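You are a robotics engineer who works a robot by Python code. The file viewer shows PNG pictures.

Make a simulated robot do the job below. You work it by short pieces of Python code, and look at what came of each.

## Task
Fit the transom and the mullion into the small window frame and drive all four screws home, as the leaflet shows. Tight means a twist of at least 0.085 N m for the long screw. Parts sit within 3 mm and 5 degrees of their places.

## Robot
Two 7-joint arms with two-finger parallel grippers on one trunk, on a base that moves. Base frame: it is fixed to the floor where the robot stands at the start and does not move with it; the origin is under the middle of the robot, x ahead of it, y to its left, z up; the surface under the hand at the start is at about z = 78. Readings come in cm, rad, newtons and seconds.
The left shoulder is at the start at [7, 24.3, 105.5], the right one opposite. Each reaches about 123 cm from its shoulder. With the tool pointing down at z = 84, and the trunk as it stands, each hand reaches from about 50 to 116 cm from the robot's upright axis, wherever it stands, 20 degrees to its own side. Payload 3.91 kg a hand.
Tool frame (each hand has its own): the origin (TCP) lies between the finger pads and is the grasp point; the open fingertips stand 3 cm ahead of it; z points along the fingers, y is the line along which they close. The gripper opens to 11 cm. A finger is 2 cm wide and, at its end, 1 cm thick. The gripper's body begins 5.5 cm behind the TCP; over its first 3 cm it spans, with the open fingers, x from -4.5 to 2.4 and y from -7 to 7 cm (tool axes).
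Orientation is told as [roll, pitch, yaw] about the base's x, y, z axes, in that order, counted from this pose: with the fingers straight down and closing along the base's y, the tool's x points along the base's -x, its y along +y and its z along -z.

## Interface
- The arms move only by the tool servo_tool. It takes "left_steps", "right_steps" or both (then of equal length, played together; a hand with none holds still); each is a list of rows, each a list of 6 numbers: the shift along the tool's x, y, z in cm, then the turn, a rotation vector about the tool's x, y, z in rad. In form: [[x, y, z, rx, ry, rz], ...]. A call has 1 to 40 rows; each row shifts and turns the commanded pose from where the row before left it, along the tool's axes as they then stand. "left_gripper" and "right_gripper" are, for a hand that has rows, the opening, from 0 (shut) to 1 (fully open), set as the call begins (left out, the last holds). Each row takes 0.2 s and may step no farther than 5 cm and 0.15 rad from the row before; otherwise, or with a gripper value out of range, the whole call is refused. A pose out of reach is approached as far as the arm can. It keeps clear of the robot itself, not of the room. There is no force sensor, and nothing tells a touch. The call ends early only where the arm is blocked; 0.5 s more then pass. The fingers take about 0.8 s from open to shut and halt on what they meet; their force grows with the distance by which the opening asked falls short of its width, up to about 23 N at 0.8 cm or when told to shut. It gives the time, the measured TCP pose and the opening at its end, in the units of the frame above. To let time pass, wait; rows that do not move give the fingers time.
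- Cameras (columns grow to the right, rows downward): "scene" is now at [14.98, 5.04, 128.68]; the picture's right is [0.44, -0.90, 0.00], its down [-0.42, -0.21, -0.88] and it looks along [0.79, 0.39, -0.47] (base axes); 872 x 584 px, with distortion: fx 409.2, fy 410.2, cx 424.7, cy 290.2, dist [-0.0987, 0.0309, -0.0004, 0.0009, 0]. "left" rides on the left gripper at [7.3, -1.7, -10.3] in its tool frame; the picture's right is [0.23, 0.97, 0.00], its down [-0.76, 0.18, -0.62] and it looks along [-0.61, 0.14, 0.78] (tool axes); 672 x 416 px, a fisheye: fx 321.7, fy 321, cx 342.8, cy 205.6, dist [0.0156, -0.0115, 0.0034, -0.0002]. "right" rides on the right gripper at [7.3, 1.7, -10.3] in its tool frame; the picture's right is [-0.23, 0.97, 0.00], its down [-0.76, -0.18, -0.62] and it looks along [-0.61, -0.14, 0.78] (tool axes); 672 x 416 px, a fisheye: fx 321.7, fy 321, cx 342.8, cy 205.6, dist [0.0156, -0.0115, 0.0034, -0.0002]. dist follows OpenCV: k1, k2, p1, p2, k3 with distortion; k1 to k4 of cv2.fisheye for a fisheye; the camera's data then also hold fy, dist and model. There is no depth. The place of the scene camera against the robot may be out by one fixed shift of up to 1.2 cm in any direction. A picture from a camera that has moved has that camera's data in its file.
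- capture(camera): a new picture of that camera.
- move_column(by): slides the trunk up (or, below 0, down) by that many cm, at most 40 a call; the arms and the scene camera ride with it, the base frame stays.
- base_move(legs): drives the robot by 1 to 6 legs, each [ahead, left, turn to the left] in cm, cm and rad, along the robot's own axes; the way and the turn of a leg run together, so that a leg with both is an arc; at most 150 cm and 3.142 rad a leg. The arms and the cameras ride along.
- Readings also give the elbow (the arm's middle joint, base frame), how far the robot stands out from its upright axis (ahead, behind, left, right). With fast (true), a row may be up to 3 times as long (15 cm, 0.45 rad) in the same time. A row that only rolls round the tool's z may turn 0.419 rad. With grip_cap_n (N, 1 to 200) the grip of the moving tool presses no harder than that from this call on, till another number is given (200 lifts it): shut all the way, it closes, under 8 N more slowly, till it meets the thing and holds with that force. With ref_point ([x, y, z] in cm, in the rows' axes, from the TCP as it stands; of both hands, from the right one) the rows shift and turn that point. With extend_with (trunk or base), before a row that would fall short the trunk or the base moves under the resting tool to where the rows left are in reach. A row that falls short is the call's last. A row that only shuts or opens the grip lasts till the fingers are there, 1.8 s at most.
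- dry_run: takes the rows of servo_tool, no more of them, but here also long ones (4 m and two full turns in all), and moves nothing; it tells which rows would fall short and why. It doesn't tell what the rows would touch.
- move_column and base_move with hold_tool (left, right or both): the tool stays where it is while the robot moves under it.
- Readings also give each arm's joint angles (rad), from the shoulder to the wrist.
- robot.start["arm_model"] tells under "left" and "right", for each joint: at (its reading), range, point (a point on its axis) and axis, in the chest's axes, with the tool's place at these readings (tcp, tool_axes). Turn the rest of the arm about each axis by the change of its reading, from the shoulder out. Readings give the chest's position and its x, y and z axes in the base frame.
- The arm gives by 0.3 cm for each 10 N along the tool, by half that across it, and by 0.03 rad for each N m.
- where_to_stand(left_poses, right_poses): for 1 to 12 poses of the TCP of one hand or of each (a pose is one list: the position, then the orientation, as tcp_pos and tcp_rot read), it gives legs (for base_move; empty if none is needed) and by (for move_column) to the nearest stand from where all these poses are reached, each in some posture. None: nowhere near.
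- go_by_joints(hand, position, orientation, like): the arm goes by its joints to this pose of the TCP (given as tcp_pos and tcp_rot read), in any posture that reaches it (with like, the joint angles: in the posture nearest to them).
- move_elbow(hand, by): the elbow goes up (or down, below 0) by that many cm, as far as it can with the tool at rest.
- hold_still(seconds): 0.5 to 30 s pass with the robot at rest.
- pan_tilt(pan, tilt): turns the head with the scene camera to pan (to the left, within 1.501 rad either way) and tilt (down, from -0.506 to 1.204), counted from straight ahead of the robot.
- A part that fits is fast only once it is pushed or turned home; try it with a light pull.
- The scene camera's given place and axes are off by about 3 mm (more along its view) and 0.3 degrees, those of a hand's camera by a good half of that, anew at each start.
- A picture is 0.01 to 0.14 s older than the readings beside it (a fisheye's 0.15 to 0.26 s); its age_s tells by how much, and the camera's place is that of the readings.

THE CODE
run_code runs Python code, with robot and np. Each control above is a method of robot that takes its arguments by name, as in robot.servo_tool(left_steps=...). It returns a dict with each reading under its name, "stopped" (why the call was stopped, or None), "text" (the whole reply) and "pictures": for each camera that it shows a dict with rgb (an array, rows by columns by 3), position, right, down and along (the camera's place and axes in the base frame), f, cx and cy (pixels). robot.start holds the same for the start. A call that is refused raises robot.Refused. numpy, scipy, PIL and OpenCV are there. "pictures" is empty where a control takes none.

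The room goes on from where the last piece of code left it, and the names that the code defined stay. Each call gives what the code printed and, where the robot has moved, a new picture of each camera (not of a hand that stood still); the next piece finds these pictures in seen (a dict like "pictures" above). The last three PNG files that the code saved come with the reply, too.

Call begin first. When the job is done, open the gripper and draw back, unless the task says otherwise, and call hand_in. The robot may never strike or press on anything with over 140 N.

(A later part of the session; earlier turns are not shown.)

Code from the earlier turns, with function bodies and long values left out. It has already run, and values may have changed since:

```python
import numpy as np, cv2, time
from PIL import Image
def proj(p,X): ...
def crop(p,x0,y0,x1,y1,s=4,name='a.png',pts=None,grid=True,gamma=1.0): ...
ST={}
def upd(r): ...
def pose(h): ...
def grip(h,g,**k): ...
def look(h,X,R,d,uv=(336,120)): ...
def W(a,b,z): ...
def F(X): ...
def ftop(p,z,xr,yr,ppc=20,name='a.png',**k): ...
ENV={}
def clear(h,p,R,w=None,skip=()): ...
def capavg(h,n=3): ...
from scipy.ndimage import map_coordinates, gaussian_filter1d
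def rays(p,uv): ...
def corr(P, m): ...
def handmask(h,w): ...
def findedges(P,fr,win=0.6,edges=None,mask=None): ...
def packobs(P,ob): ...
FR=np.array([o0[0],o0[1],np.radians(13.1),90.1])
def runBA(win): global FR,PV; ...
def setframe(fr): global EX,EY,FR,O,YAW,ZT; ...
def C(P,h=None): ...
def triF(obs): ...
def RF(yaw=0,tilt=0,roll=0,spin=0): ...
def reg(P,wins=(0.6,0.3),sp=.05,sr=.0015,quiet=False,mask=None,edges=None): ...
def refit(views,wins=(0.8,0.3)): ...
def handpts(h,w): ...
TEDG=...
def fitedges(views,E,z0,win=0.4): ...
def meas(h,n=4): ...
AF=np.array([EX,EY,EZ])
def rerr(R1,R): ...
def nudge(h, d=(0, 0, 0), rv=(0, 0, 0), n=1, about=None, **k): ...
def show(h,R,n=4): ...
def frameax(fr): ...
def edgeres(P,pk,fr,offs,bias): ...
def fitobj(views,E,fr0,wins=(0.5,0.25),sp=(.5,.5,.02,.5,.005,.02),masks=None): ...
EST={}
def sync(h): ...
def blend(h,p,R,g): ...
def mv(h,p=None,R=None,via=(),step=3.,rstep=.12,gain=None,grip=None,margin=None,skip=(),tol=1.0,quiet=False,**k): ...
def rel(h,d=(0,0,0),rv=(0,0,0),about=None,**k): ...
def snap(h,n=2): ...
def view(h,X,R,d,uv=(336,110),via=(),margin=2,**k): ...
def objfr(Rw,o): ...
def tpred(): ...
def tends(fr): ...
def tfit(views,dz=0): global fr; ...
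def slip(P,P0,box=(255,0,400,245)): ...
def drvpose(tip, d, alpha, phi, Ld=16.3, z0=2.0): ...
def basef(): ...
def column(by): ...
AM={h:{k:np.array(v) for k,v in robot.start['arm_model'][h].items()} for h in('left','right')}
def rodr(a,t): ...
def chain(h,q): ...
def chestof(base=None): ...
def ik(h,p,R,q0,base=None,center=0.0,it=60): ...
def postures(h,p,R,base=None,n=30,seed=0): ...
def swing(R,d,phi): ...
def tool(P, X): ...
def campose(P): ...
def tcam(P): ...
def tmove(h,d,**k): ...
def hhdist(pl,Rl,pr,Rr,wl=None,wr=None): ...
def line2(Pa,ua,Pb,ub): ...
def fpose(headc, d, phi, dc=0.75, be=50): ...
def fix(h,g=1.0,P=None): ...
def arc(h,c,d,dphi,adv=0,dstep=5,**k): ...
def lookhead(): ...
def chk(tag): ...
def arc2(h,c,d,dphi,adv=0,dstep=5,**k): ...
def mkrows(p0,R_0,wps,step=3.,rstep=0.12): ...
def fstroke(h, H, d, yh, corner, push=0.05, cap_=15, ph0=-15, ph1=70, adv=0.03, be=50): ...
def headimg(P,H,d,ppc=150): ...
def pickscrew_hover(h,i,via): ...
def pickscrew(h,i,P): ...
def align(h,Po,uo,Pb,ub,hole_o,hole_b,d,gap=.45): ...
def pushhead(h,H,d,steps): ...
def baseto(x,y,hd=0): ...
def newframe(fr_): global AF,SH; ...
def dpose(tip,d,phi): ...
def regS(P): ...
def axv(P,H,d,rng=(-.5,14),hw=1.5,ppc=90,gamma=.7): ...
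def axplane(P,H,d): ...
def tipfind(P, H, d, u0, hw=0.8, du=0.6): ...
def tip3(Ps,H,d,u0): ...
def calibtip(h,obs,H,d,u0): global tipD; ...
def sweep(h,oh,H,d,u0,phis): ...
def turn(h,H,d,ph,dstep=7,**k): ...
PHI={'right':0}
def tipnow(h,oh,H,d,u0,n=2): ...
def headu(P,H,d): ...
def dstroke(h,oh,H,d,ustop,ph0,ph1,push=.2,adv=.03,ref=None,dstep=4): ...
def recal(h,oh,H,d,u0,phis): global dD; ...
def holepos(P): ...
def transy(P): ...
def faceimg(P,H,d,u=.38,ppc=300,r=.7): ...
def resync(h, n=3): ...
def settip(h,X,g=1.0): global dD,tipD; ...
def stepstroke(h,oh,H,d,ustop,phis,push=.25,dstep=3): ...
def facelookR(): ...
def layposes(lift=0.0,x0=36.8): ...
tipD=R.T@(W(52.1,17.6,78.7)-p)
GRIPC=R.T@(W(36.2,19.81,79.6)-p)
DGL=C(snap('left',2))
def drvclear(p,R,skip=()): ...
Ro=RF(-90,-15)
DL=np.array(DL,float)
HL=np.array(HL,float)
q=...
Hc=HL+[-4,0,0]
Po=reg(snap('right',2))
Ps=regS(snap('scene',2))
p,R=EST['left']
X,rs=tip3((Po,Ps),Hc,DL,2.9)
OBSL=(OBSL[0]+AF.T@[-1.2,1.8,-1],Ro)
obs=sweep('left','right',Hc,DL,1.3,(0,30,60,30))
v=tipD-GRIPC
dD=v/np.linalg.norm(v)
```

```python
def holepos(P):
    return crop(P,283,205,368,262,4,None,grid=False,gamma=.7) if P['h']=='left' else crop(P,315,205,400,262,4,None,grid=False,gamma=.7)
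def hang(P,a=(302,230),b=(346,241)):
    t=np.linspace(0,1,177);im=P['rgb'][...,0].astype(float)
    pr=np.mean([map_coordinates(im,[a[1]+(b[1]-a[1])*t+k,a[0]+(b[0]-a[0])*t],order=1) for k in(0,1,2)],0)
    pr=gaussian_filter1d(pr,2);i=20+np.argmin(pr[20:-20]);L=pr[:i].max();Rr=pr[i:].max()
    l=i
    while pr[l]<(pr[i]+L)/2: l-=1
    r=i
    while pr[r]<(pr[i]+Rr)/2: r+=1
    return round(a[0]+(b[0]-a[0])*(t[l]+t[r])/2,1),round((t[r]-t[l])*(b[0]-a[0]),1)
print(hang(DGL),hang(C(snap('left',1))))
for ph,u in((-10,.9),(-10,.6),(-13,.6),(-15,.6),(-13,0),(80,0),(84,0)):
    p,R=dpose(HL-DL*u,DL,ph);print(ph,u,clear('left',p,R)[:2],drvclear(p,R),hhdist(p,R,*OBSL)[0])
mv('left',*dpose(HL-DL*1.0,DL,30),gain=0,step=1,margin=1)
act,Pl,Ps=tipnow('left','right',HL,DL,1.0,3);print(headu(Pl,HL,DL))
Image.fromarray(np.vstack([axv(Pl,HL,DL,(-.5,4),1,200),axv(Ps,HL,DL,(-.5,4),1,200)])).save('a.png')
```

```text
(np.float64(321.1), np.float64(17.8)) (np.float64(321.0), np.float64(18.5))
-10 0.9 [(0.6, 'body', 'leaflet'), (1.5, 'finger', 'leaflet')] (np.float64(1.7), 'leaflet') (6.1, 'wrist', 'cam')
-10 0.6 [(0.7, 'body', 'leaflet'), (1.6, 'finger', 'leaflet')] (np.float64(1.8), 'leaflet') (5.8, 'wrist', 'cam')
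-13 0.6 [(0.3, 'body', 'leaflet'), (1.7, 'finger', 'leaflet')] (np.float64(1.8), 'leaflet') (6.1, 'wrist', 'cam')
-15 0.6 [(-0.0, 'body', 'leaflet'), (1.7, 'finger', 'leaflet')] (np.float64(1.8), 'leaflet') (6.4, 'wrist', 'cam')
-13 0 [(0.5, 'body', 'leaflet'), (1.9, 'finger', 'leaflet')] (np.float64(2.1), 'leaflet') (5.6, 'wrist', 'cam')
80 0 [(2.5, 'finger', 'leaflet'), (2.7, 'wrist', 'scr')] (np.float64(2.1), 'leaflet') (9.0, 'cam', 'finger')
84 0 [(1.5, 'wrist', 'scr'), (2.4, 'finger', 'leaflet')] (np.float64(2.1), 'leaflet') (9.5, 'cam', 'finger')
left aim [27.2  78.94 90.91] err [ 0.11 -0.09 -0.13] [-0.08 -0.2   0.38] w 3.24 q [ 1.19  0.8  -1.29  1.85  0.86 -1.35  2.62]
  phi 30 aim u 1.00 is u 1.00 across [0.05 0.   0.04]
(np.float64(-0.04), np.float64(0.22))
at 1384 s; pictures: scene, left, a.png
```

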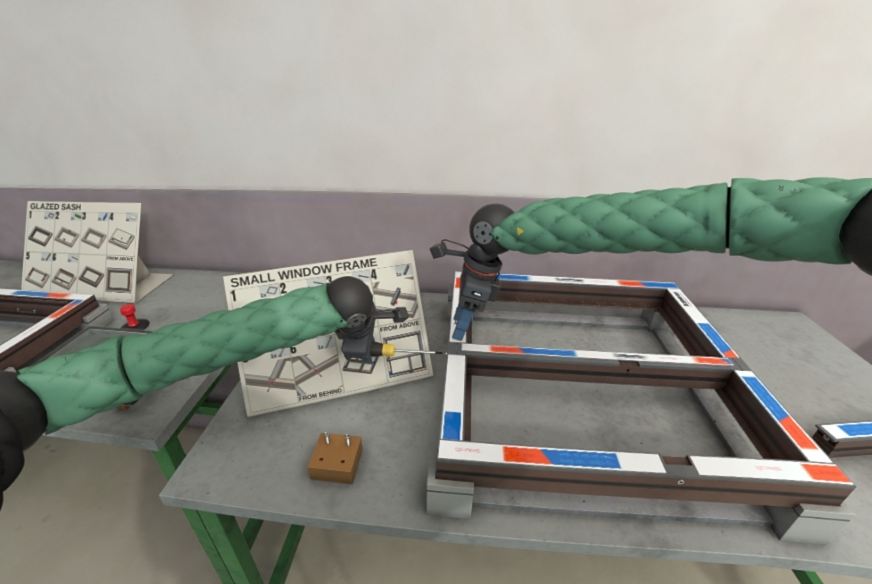

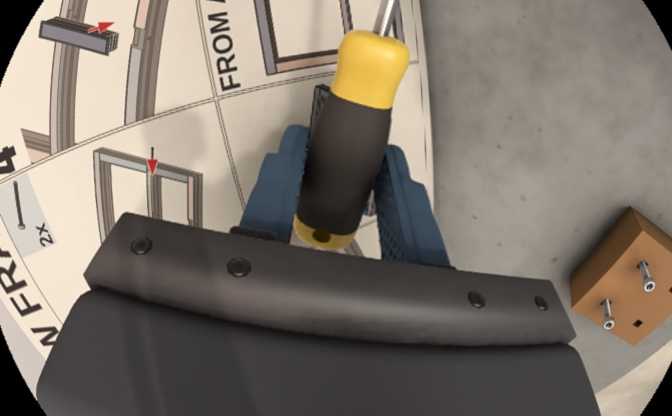

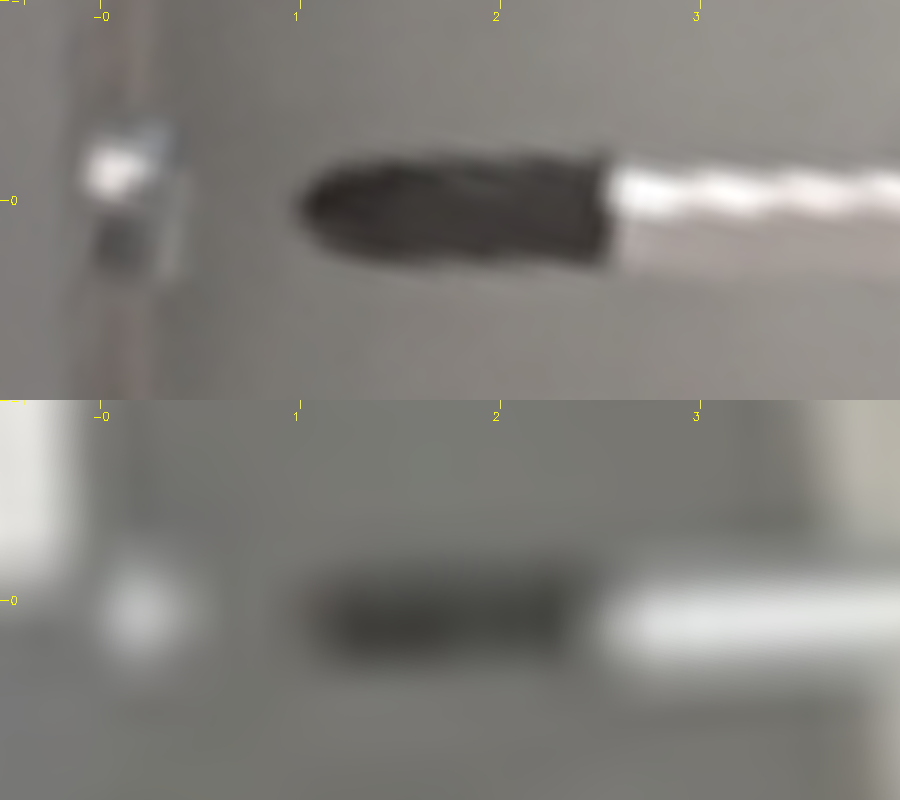

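```python
def tou(h,H,d,u,step=.15):
    p,R=EST[h];rel(h,d*(-u-(F(p+R@tipD)-H)@d),step=step,quiet=True)
def tstroke(h,oh,H,d,ustop,phis,push=.25,dstep=3,maxslip=3.5,prep=True,out=True):
    if prep:
        tou(h,H,d,ustop+.65);turn(h,H,d,phis[0],dstep=8)
        mv(h,*dpose(H-d*(ustop+.65),d,phis[0]),gain=0,quiet=True)
        act,Pl,Ps=tipnow(h,oh,H,d,ustop+.65);print('head',headu(Pl,H,d));settip(h,W(*(H+act)),.7)
        mv(h,*dpose(H-d*(ustop+.45),d,phis[0]),gain=0,quiet=True);tou(h,H,d,ustop-push)
    ims=[];h0=hang(C(snap(h,1)))[0]
    for ph in phis:
        turn(h,H,d,ph,dstep=dstep);a,Pl,_=tipnow(h,oh,H,d,ustop);Pg=C(snap(h,1));hp=hang(Pg);print('     hang',hp[0],hp[1],'w',ST[h+'_grip_width'])
        ims.append(np.hstack([cv2.resize(axv(Pl,H,d,(-.3,3),.7,130),(430,182)),cv2.resize(holepos(Pg),(271,182))]))
        if abs(hp[0]-h0)>maxslip or np.linalg.norm(a-d*(a@d))>.35: print('stop');break
    if out: tou(h,H,d,ustop+.7)
    if len(ims)%2: ims.append(ims[0]*0)
    n=len(ims)//2;Image.fromarray(np.hstack([np.vstack(ims[:n]),np.vstack(ims[n:])])).save('a.png');return -a@d
tstroke('left','right',HL,DL,.11,(-8,5,18,31,44,57,70,83))
print(np.round(ST['left_joint angles'],2),F(ST['left_elbow']))
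```

```text
phi -8 aim u 0.76 is u 0.72 across [0.07 0.   0.02]
head (np.float64(-0.05), np.float64(0.22))
  phi -8 aim u -0.14 is u 0.10 across [-0.02  0.   -0.06]
     hang 321.9 17.8 w 3.24
  phi 5 aim u -0.14 is u 0.09 across [-0.  0. -0.]
     hang 321.4 18.2 w 3.24
  phi 18 aim u -0.14 is u 0.09 across [ 0.    0.   -0.04]
     hang 321.0 18.5 w 3.24
  phi 31 aim u -0.14 is u 0.09 across [ 0.    0.   -0.04]
     hang 320.8 18.5 w 3.24
  phi 44 aim u -0.14 is u 0.08 across [ 0.01  0.   -0.04]
     hang 320.5 18.5 w 3.24
  phi 57 aim u -0.14 is u 0.08 across [-0.    0.   -0.02]
     hang 320.5 18.0 w 3.24
  phi 70 aim u -0.14 is u 0.09 across [ 0.01  0.   -0.03]
     hang 320.4 17.2 w 3.24
  phi 83 aim u -0.14 is u 0.09 across [ 0.01  0.   -0.06]
     hang 320.2 17.0 w 3.24
[ 0.44  0.6  -0.65  1.97 -0.36 -0.89  2.62] [-28.874 111.188  79.48 ]
at 1413 s; pictures: scene, left, a.png
```

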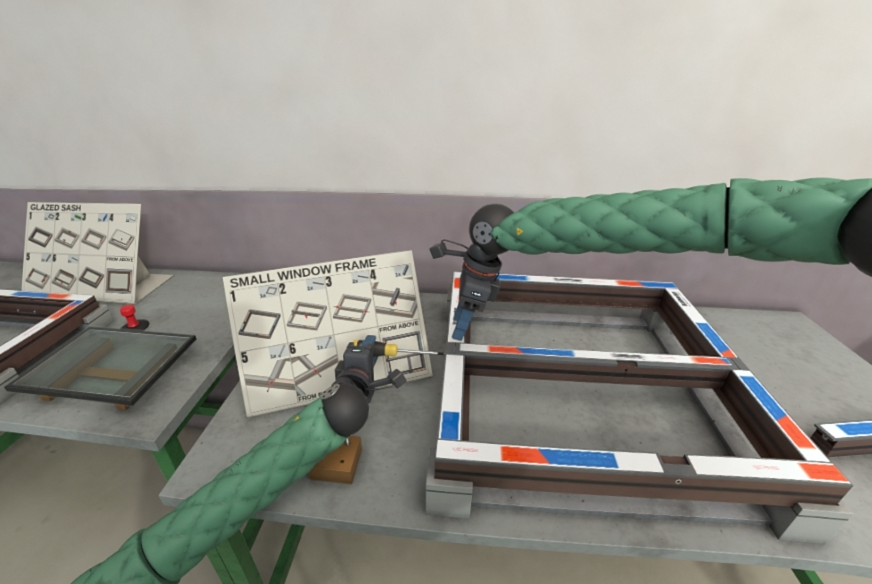

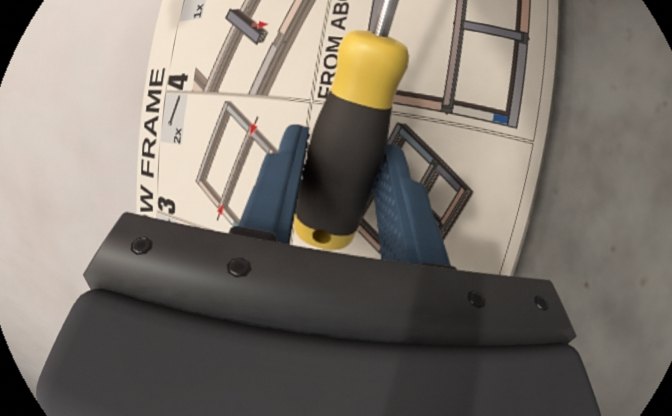

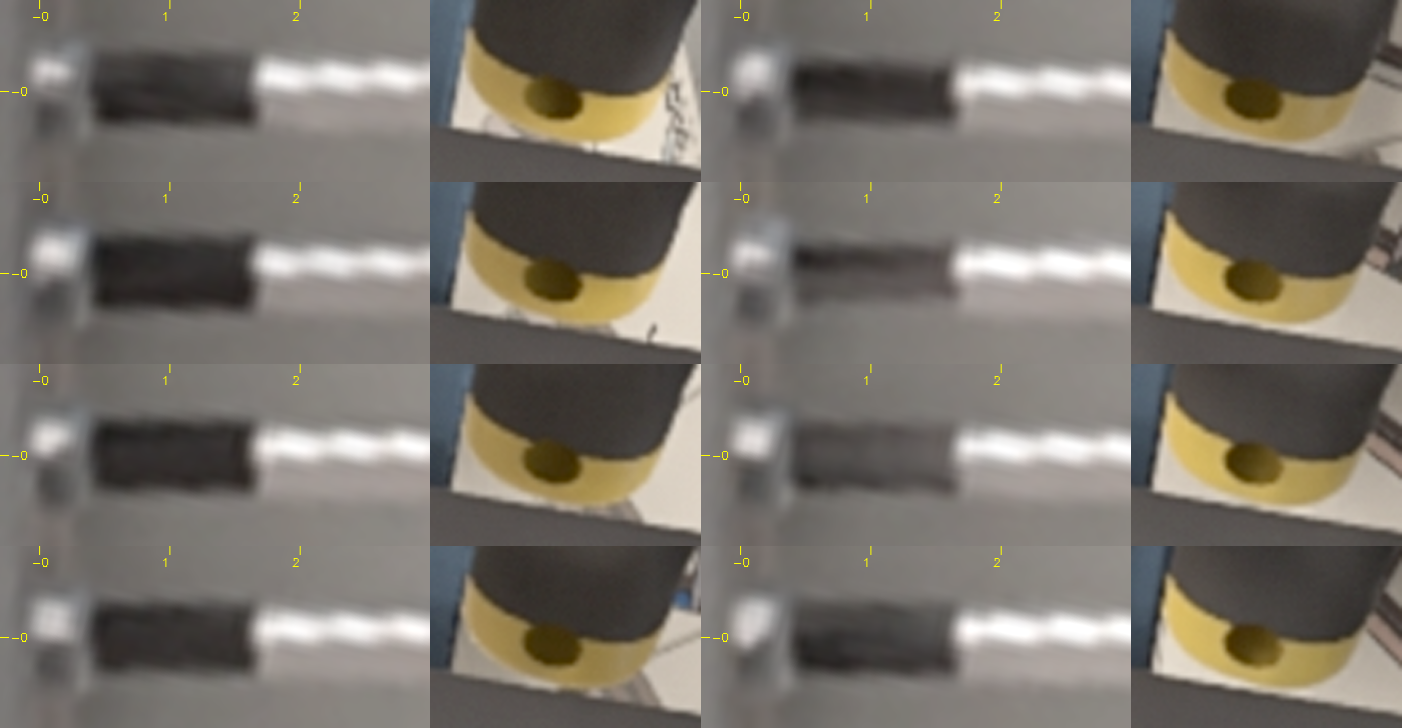

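```python
tstroke('left','right',HL,DL,.10,(-8,5,18,31,44,57,70,82))
print(np.round(ST['left_joint angles'],2),F(ST['left_elbow']))
```

```text
phi -8 aim u 0.75 is u 0.54 across [ 0.06  0.   -0.2 ]
head (np.float64(-0.04), np.float64(0.28))
  phi -8 aim u -0.15 is u 0.09 across [ 0.    0.   -0.08]
     hang 322.1 17.8 w 3.24
  phi 5 aim u -0.15 is u 0.09 across [ 0.01  0.   -0.04]
     hang 321.5 18.5 w 3.24
  phi 18 aim u -0.15 is u 0.09 across [ 0.01  0.   -0.02]
     hang 321.1 18.8 w 3.24
  phi 31 aim u -0.15 is u 0.09 across [ 0.    0.   -0.02]
     hang 320.1 18.2 w 3.26
  phi 44 aim u -0.15 is u 0.09 across [ 0.01  0.   -0.04]
     hang 314.6 12.3 w 3.34
stop
[ 1.    0.8  -1.14  1.93  0.55 -1.28  2.64] [-16.366 118.817  99.32 ]
at 1435 s; pictures: scene, left, a.png
```

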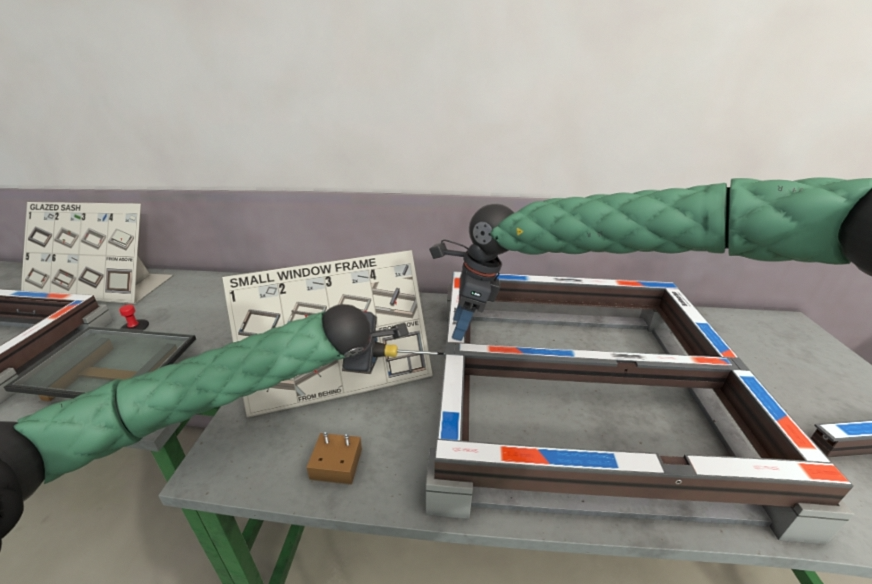

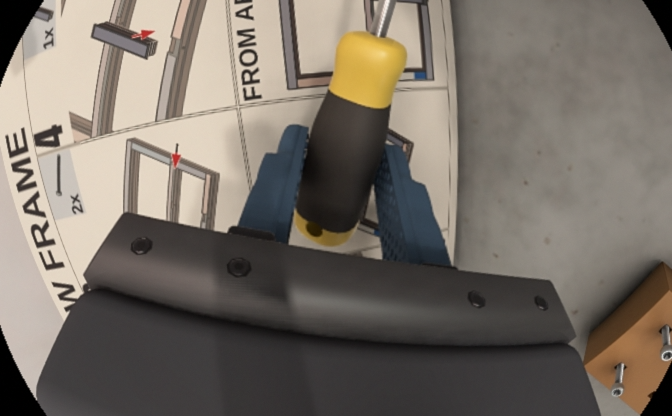

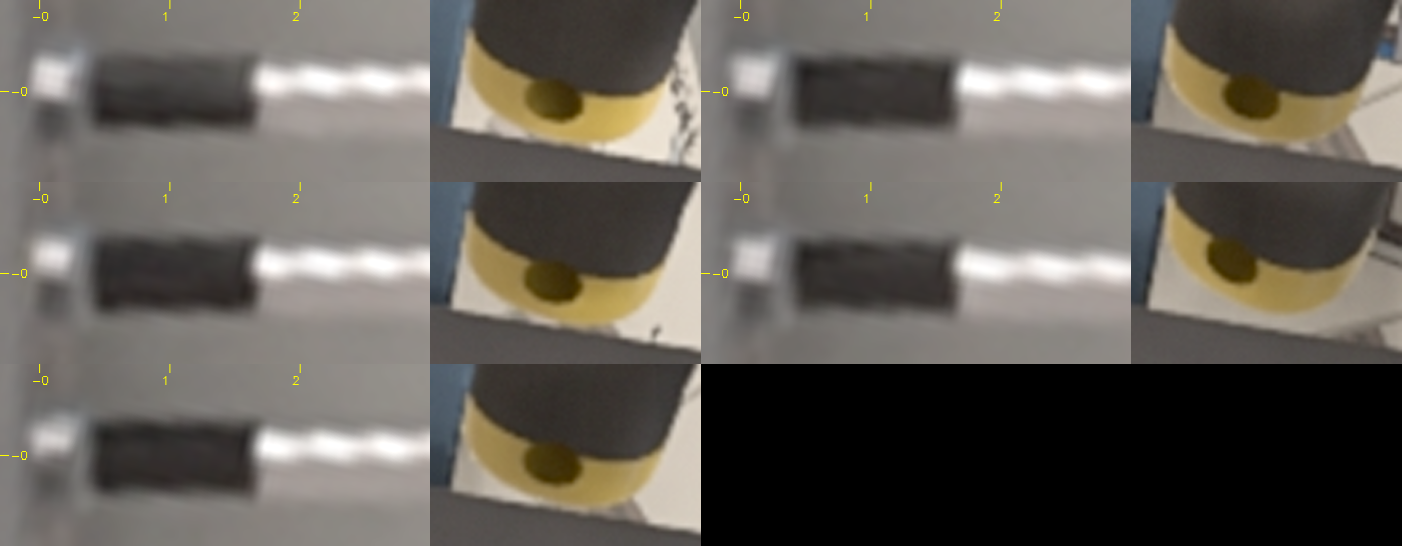

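```python
tou('left',HL,DL,1.5,step=.4)
rel('left',(-4,0,0),step=1,margin=1);turn('left',HL+[-4,0,0],DL,10,dstep=8)
rel('left',(-3,0,20),step=2.5,margin=1.5)
P=reg(snap('right',3));LJ=P
ftop(P,91.04,(23,33),(55,65),70,'a.png',gamma=.7)
mv('right',W(3,34,113),RF(0,0),via=[(W(24,52,110),RF(-80,-10))],margin=4,step=2.5)
mv('left',W(25,76,112),RF(90,0),margin=4)
baseto(-51,14)
print(hhdist(*pose('left'),*pose('right')))
```

```text
left aim [22.89 79.63 90.67] err [ 0.12 -0.07 -0.17] [ 0.07 -0.29  0.07] w 3.33 q [ 0.99  0.86 -1.15  2.03  0.54 -1.31  2.68]
left aim [ 20.74  79.63 111.11] err [-0.06 -0.2  -0.16] [ 0.   -0.54 -0.09] w 3.33 q [ 1.35  0.78 -1.07  1.87  1.35 -1.84  2.56]
reg n 54 med 0.03 shift F [-0.05  0.1  -0.1 ] turn [-0.07 -0.   -0.04]
right aim [  3.  34. 113.] err [-0.03  0.17  0.15] [-0.06 -0.    0.06] w 5.47 q [ 2.06  1.   -1.86  2.19 -1.29  1.53 -1.99]
left aim [ 25.  76. 112.] err [ 0.1  -0.2  -0.32] [-0.   -0.29 -0.39] w 3.33 q [ 1.53  0.68 -1.29  1.66  1.55 -1.82  2.53]
base [-50.851  14.45    0.003] L [ 31.983  32.252 111.74 ] R [  9.603  -9.411 113.18 ]
[(30.5, 'cam', 'body'), (32.1, 'cam', 'wrist')]
at 1452 s; pictures: scene, right, left, a.png
```

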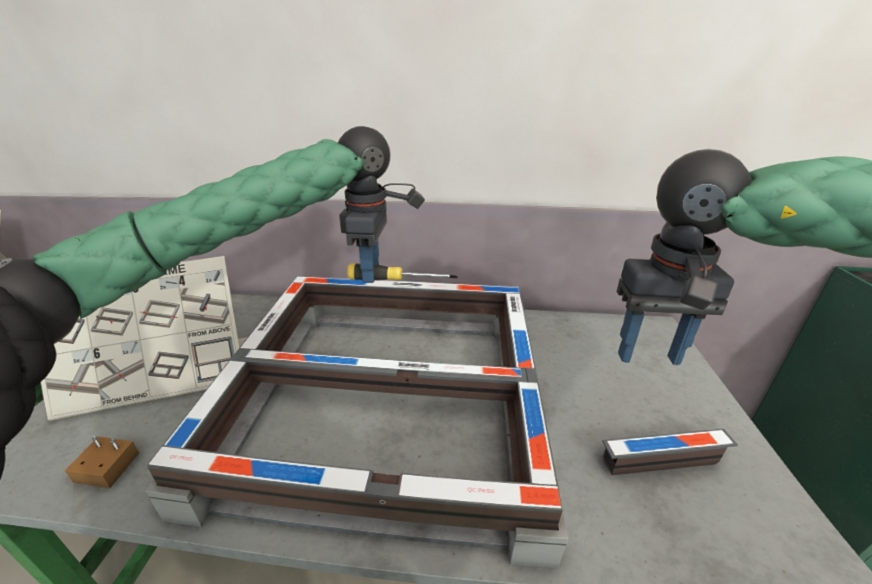

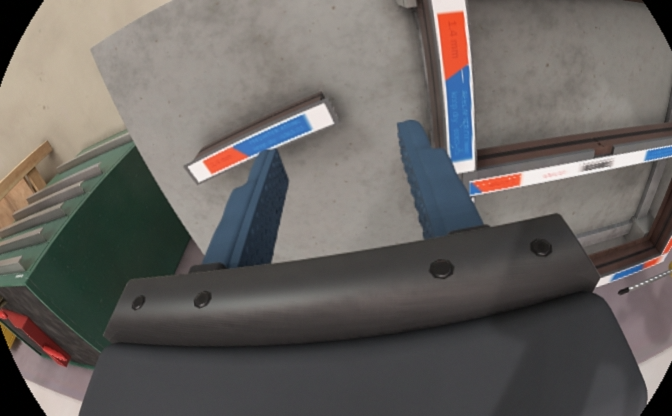

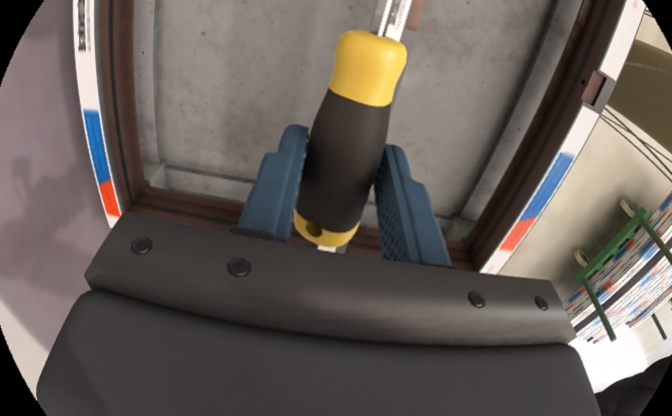

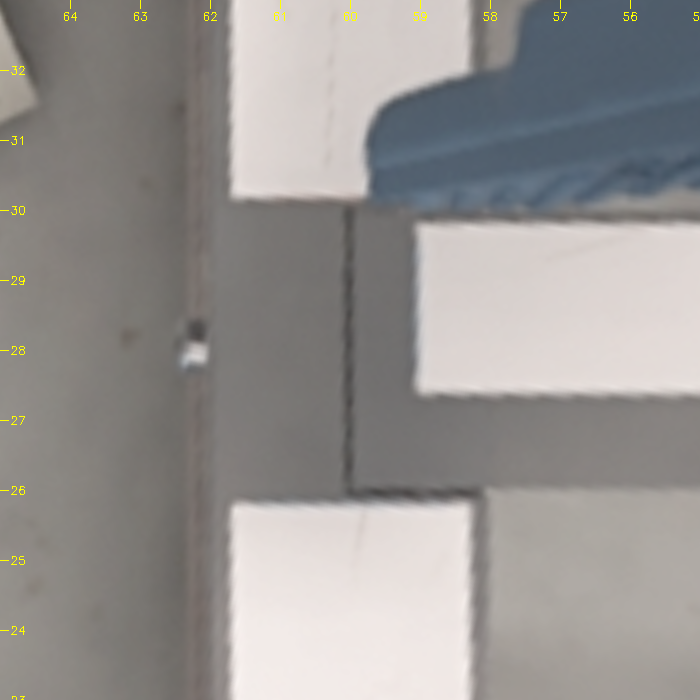

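```python
resync('left',2)
pl,Rl=layposes(.15);print(F(pl),clear('left',pl,Rl),rerr(Rl,RF(-180,0)))
p0=EST['left'][0];p1=pl+[0,0,26]
via=[(p0+(p1-p0)*(i/8),RF(90-270*i/8,0)) for i in range(1,8)]
mv('left',p1,Rl,via=via,margin=5,rstep=.14)
mv('left',pl+[0,0,16],Rl,margin=3,step=2)
Ro2=RF(90,-10)
mv('right',look('right',W(50,19.6,94.8),RF(0,30),26,(480,90)),RF(0,30),margin=4) if False else None
Ps=regS(snap('scene',3));Pg=C(snap('left',2))
p,R=EST['left'];pts=[p+R@tipD,p+R@(tipD-dD*1.58),p+R@(tipD-dD*10.1),p+R@(GRIPC-dD*4.6)]
u=proj(Ps,pts);a=crop(Ps,u[:,0].min()-25,u[:,1].min()-20,u[:,0].max()+25,u[:,1].max()+20,8,'a.png',pts=u)
print(F(p),u)
Image.fromarray(np.hstack([crop(q,270,0,430,270,3,None,gamma=.7) for q in(DGL,Pg)])).save('b.png')
```

```text
resync [-0.03 -0.25  0.09] [0.12 0.08 0.15]
[36.252 19.504 81.289] [(0.1, 'finger', 'table'), (2.0, 'body', 'trans'), (2.6, 'wrist', 'trans'), (11.0, 'cam', 'table')] [ 0.005  2.441 -0.222]
left aim [ 36.25  19.5  107.29] err [ 0.13 -0.14  0.  ] [ 0.34 -0.04 -0.04] w 3.33 q [ 1.55  0.46 -1.39  1.46  1.56 -1.76 -2.14]
left aim [36.25 19.5  97.29] err [0.03 0.08 0.19] [-0.12 -0.15  0.09] w 3.33 q [ 1.44  0.46 -1.42  1.47  1.48 -1.66 -2.15]
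[36.265 19.544 97.385] [[444.302 291.014]
 [443.886 293.955]
 [441.414 311.398]
 [437.724 337.37 ]]
at 1466 s; pictures: scene, left, a.png, b.png
```

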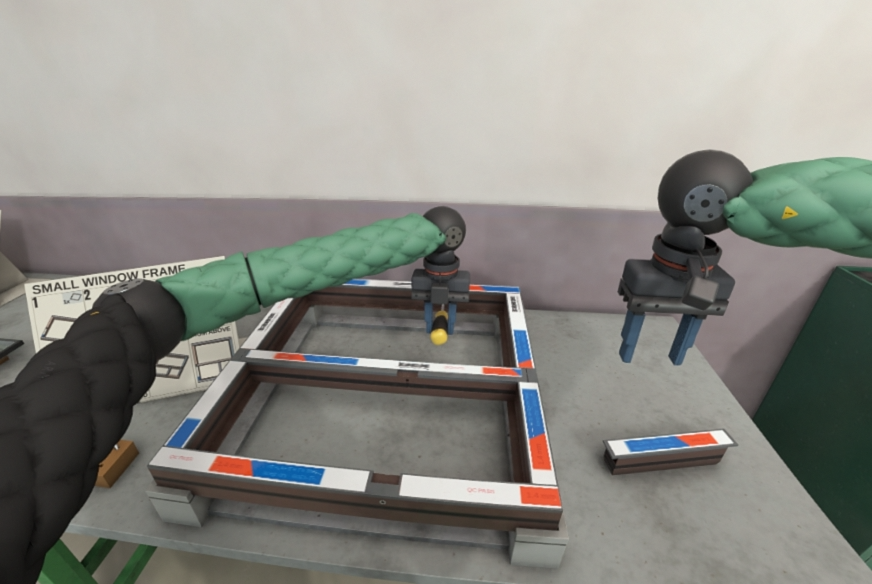

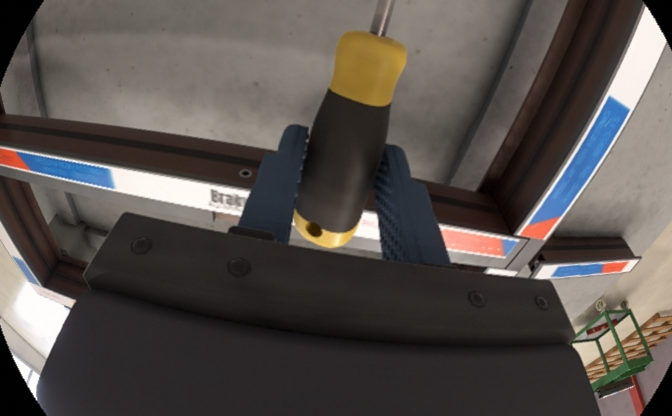

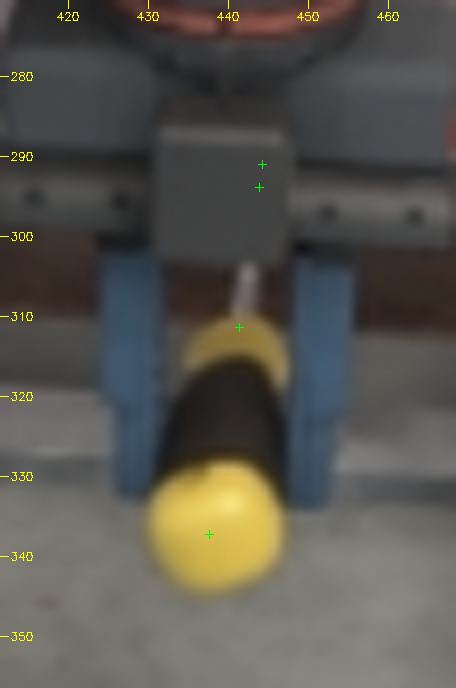

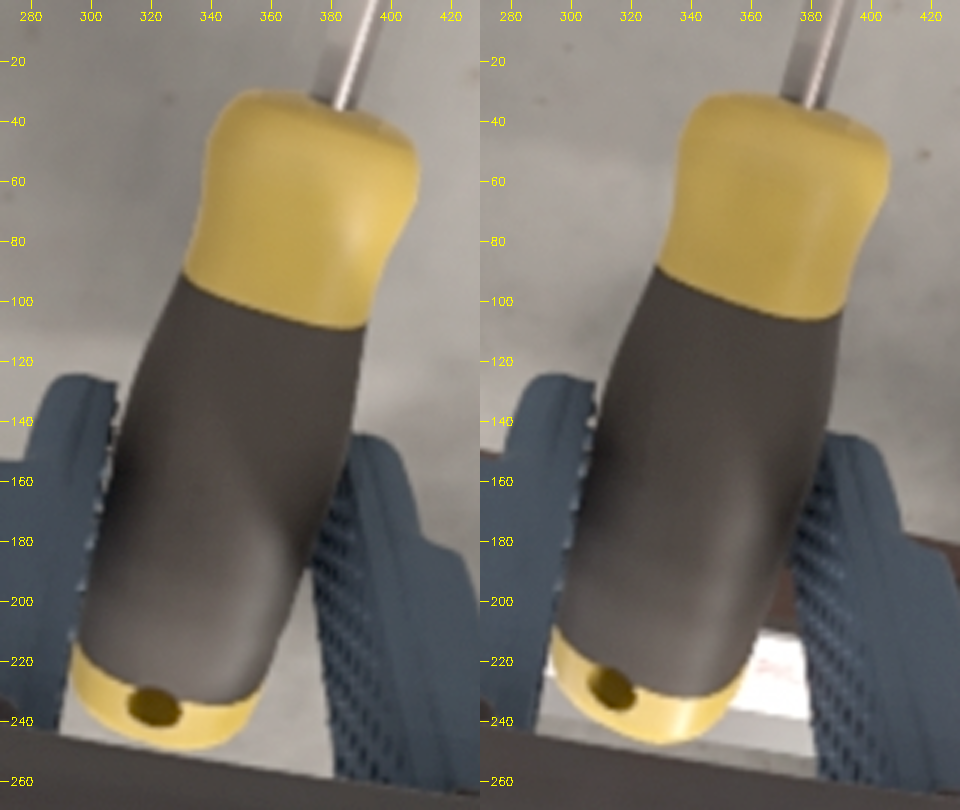

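```python
pl2=pl+[0,0,.14]+AF.T@[.1,0,0]
mv('left',pl2+[0,0,1.5],Rl,margin=1,step=1.5,gain=0.2)
mv('left',pl2,Rl,step=.3,gain=0)
grip('left',.325);grip('left',.36);upd(robot.hold_still(seconds=.6));grip('left',.5)
Pa=C(snap('left',1))
rel('left',(0,0,4),step=1);rel('left',(4,0,12),step=2,margin=1)
P=reg(snap('left',2))
ftop(P,79.6,(29,55),(14,25),30,'a.png',gamma=.8)
```

```text
left aim [36.35 19.5  82.93] err [-0.12 -0.12 -0.17] [-0.11  0.14  0.04] w 3.33 q [ 1.31  0.44 -1.49  1.41  1.37 -1.51 -2.18]
left aim [36.35 19.5  81.43] err [-0.03  0.04  0.22] [-0.34 -0.15  0.1 ] w 3.33 q [ 1.3   0.44 -1.5   1.4   1.36 -1.5  -2.19]
left width 3.55
left width 3.95
left width 5.48
left aim [36.35 19.5  85.43] err [-0.12  0.01  0.03] [-0.11  0.2   0.09] w 5.48 q [ 1.34  0.45 -1.49  1.43  1.4  -1.54 -2.17]
left aim [40.35 19.5  97.43] err [-0.07 -0.05  0.09] [-0.17  0.08  0.1 ] w 5.48 q [ 1.45  0.41 -1.43  1.34  1.47 -1.66 -2.23]
reg n 11 med 0.04 shift F [-0.07  0.05 -0.03] turn [-0.08 -0.1  -0.03]
at 1477 s; pictures: scene, left, a.png
```

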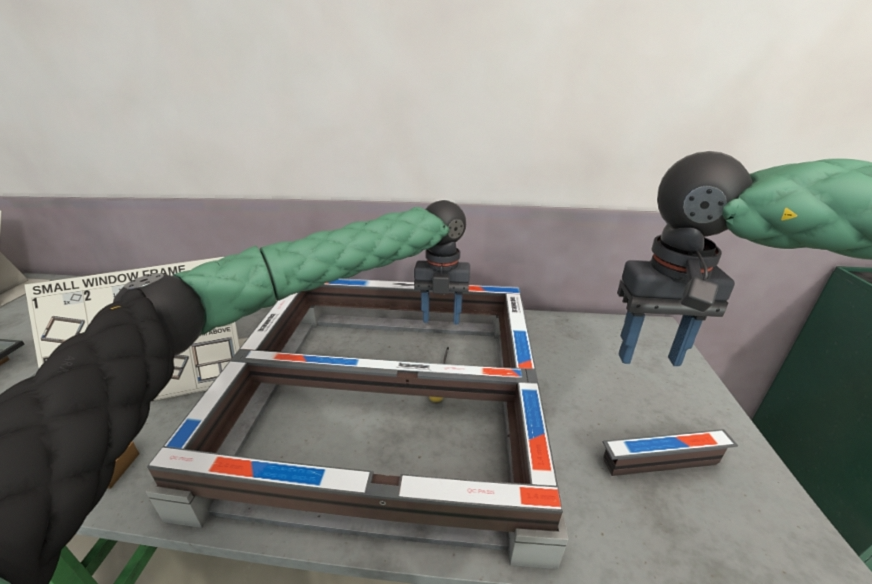

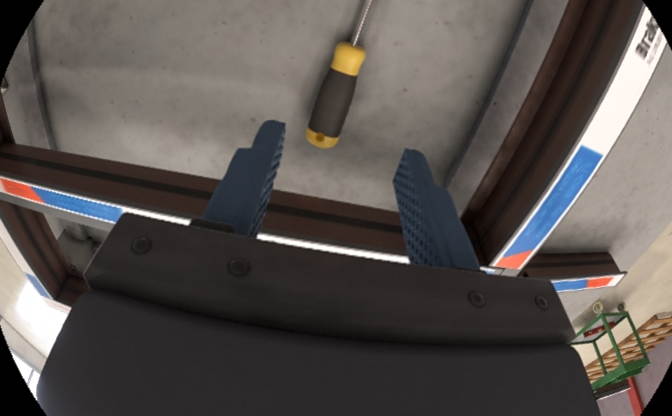

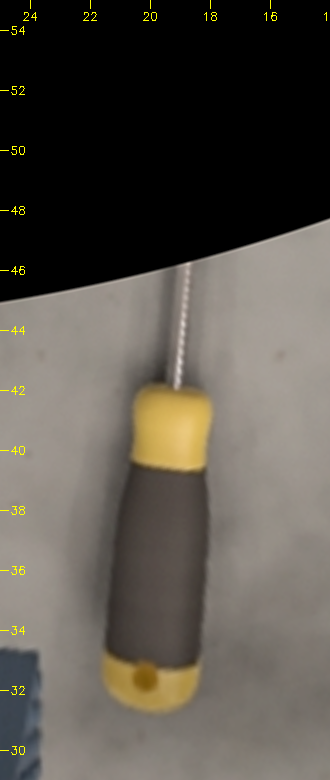

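```python
rel('left',(0,0,10),step=2.5)
p0=EST['left'][0];R1=RF(-90,-15)
Pl=reg(view('left',W(15,25,91),RF(-90,-15),27,(336,90),via=[(W(28,30,110),RF(-130,-5))],margin=4))
ftop(Pl,91.04,(-1,31),(20,30),40,'b.png',gamma=.7)
Pm=reg(view('right',W(20,-24.5,83.55),RF(0,-20),27,(336,90),margin=4))
ftop(Pm,83.55,(12,28),(-40,-9),40,'a.png',gamma=.7)
```

```text
left aim [ 40.35  19.5  107.43] err [-0.1  -0.02 -0.02] [-0.17  0.08  0.1 ] w 5.48 q [ 1.54  0.41 -1.38  1.34  1.53 -1.76 -2.22]
left aim [ 15.42  22.   106.07] err [-0.19  0.25 -0.01] [-0.05 -0.11 -0.27] w 5.48 q [ 1.74  0.6  -1.66  2.01  1.64 -1.77 -0.18]
reg n 27 med 0.08 shift F [-0.12 -0.07 -0.07] turn [-0.02 -0.04 -0.13]
right aim [ 24.48 -23.76  98.17] err [ 0.2  -0.23 -0.17] [-0.05 -0.12 -0.03] w 5.47 q [ 1.82  0.95 -1.97  1.67 -1.24  1.63 -2.48]
reg: too few edges 4
at 1485 s; pictures: scene, right, left, b.png, a.png
```

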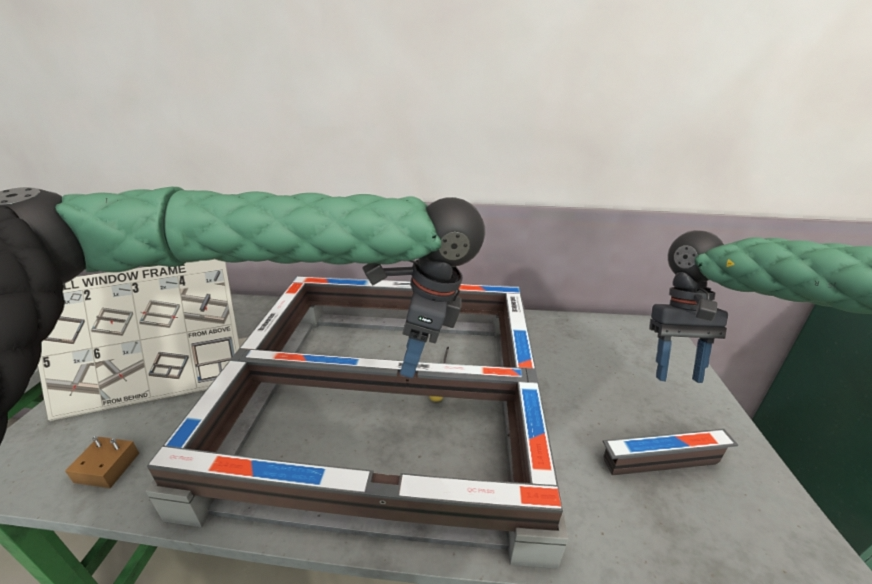

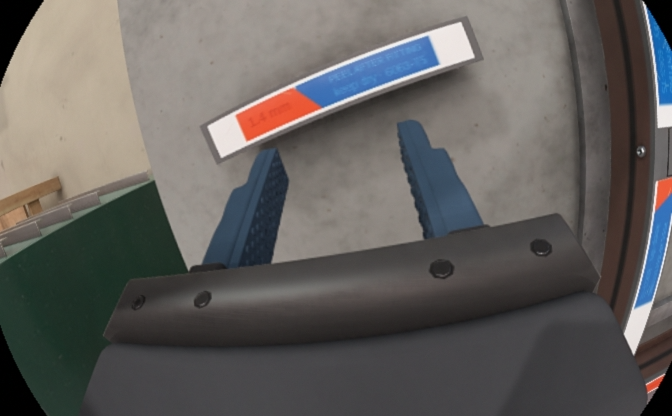

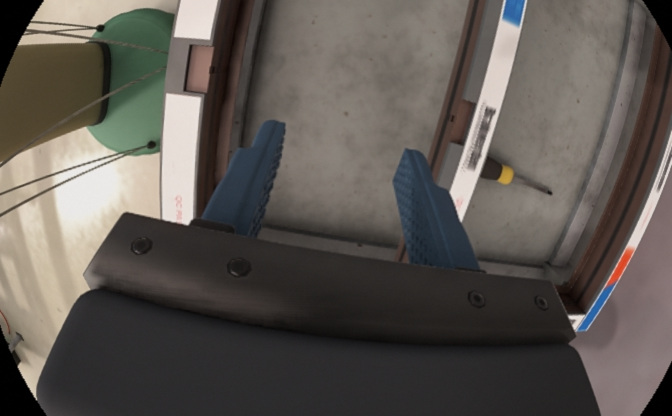

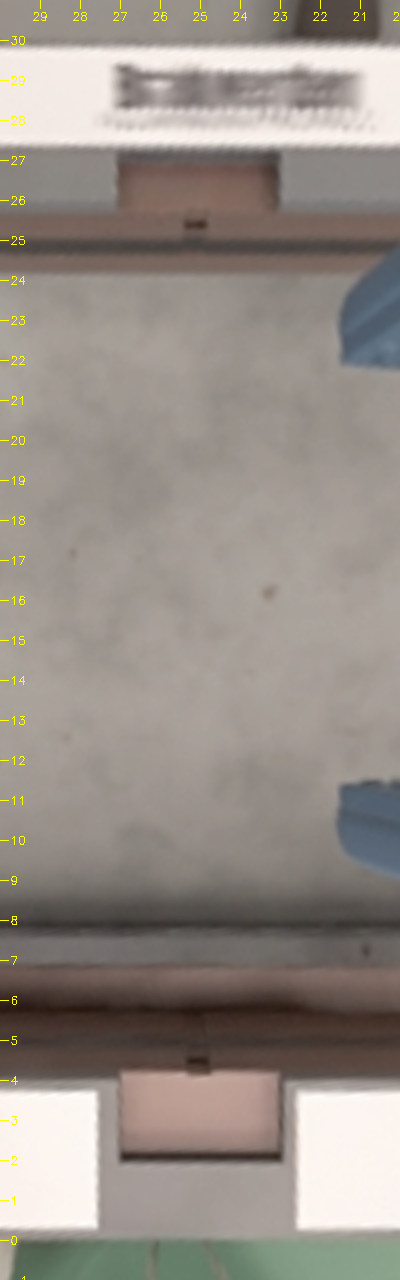

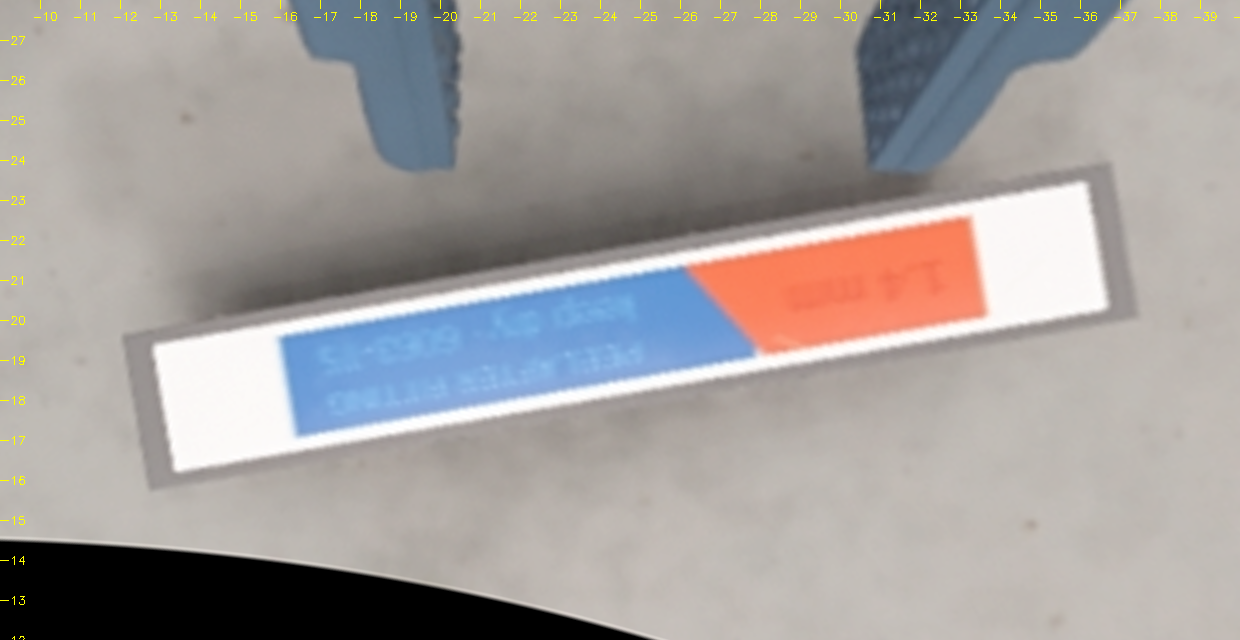

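```python
print(TEDG)
MEDG={'l':[1,1.6,[(-11.3,11.3)],-1],'r':[1,-1.6,[(-11.3,11.3)],1],'a':[0,-11.85,[(-1.1,1.1)],1],'b':[0,11.85,[(-1.1,1.1)],-1]}
o=W(19.84,-24.76,83.55);fm=np.array([o[0],o[1],FR[2]+np.radians(99.94),83.55,0,0])
def mends(fm):
    o,A=frameax(fm);print('centre',F(o).round(2),'red end',F(o+A@[-12.55,0,0]).round(2),'blue end',F(o+A@[12.55,0,0]).round(2),'yaw %.2f roll %.2f pitch %.2f'%(np.degrees(fm[2]-FR[2]),np.degrees(fm[4]),np.degrees(fm[5])))
mv('left',W(15,42,112),RF(-90,-10),margin=4)
Rm_=RF(-80.06,0)
Pm2=reg(view('right',W(19.85,-24.75,83.55),RF(-80,-10),30,(336,110),margin=4))
Ps=regS(snap('scene',3))
fm=fitobj([Pm,Pm2,Ps],MEDG,fm,sp=(.5,.5,.02,.2,.002,.002));mends(fm)
Image.fromarray(Pm2['rgb']).save('a.png')
```

```text
{'t_l': [1, np.float64(-4.356100528928439), [(-0.5, 4.5), (23.3, 30), (38.5, 39.7), (45, 47.2)], -1], 't_r': [1, np.float64(-6.795705474674327), [(-0.5, 4.5), (23.3, 30), (38.5, 39.7), (45, 47.2)], 1], 't0': [0, np.float64(-0.946445705595506), [(-6.3, -4.9)], 1], 't1': [0, np.float64(5.165383962698119), [(-6.2, -5.0)], -1], 't2': [0, np.float64(22.647161077207716), [(-6.2, -5.0)], 1], 't3': [0, np.float64(47.633027497474046), [(-6.2, -5.0)], -1]}
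left aim [ 15.  42. 112.] err [-0.05  0.04 -0.2 ] [-0.32  0.06  0.  ] w 5.48 q [ 1.81  0.98 -1.62  2.08  1.67 -1.78 -0.48]
right aim [ 21.19 -24.21 101.37] err [-0.11 -0.12 -0.05] [ 0.13 -0.26 -0.09] w 5.47 q [ 1.95  1.13 -2.03  1.89 -1.3   1.32 -1.06]
reg: too few edges 0
fitobj n [44, 38, 44] med [np.float64(0.17), np.float64(0.18), np.float64(0.1)] sd [0.004 0.008 0.02  0.008 0.107 0.053]
centre [ 19.83 -24.78  83.64] red end [ 22.   -37.15  83.65] blue end [ 17.67 -12.42  83.64] yaw 99.95 roll -0.03 pitch 0.03
at 1491 s; pictures: scene, right, left, a.png
```

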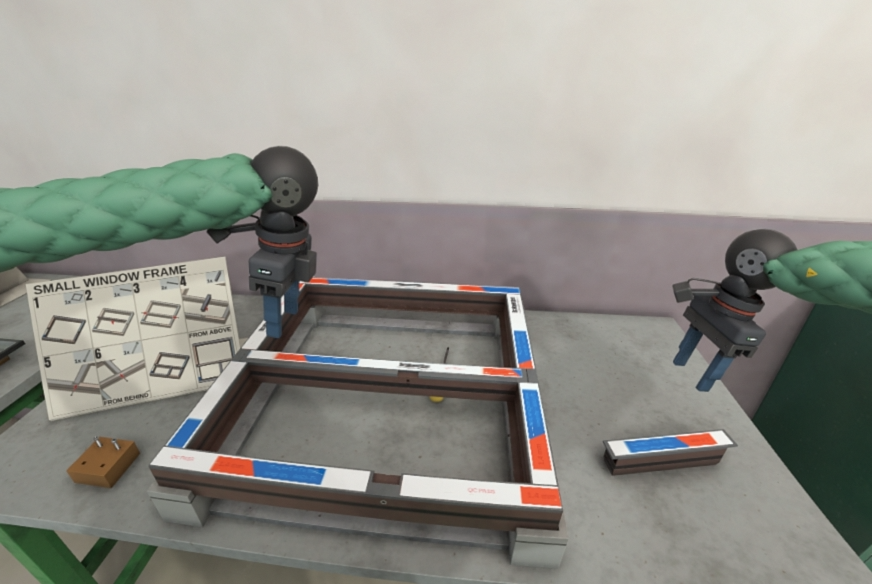

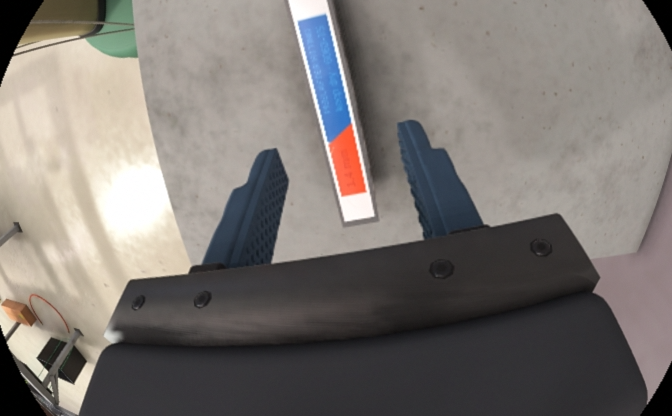

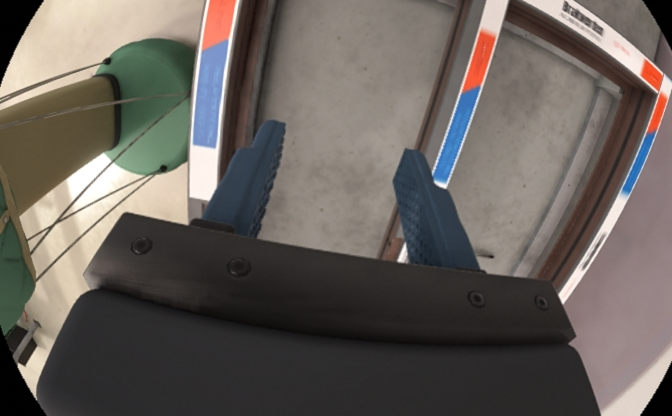

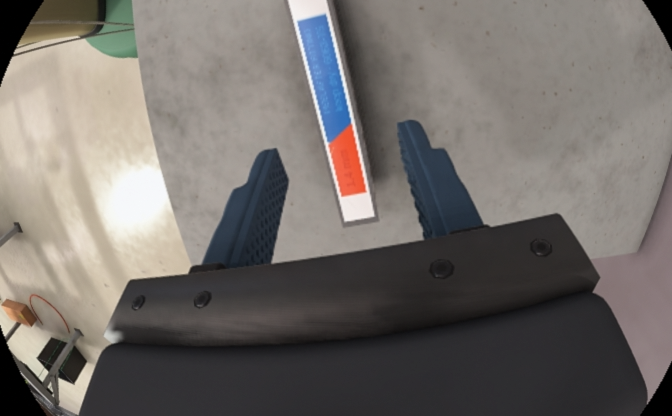

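```python
o,A=frameax(fm);gpM=o+A@[.35,0,0];gpM[2]=82.0;Rm_=RF(-80.05,0)
ENV.pop('mu',None)
mv('right',gpM+[0,0,9],Rm_,grip=.85,margin=3,step=2,grip_cap_n=200)
P=C(snap('right',2));f1=fitobj([P],MEDG,fm,sp=(.5,.5,.02,.01,.001,.001));o1,A1=frameax(f1);print('in tool',tool(P,o1+A1@[.35,0,0]).round(2),(campose(P)[1].T@A1[:,0]).round(4))
mv('right',gpM+[0,0,3],Rm_,step=1,gain=0)
P=C(snap('right',2));f1=fitobj([P],MEDG,fm,sp=(.1,.1,.02,.01,.001,.001));o1,A1=frameax(f1);print('in tool',tool(P,o1+A1@[.35,0,0]).round(2),(campose(P)[1].T@A1[:,0]).round(4))
```

```text
right aim [ 19.77 -24.44  91.  ] err [-0.02  0.05  0.09] [-0.14  0.15  0.13] w 9.37 q [ 1.89  1.08 -2.15  1.94 -1.54  1.24 -0.94]
fitobj n [27] med [np.float64(0.02)] sd [0.196 0.46  0.029 0.009 0.057 0.056]
in tool [0.03 0.05 7.33] [1.    0.005 0.   ]
right aim [ 19.77 -24.44  85.  ] err [0.15 0.06 0.11] [-0.09  0.16  0.13] w 9.37 q [ 1.82  1.05 -2.18  1.91 -1.59  1.16 -0.92]
fitobj n [19] med [np.float64(0.06)] sd [0.039 0.092 0.035 0.008 0.057 0.055]
in tool [0.06 0.04 1.4 ] [1.    0.004 0.   ]
at 1496 s; pictures: scene, right
```

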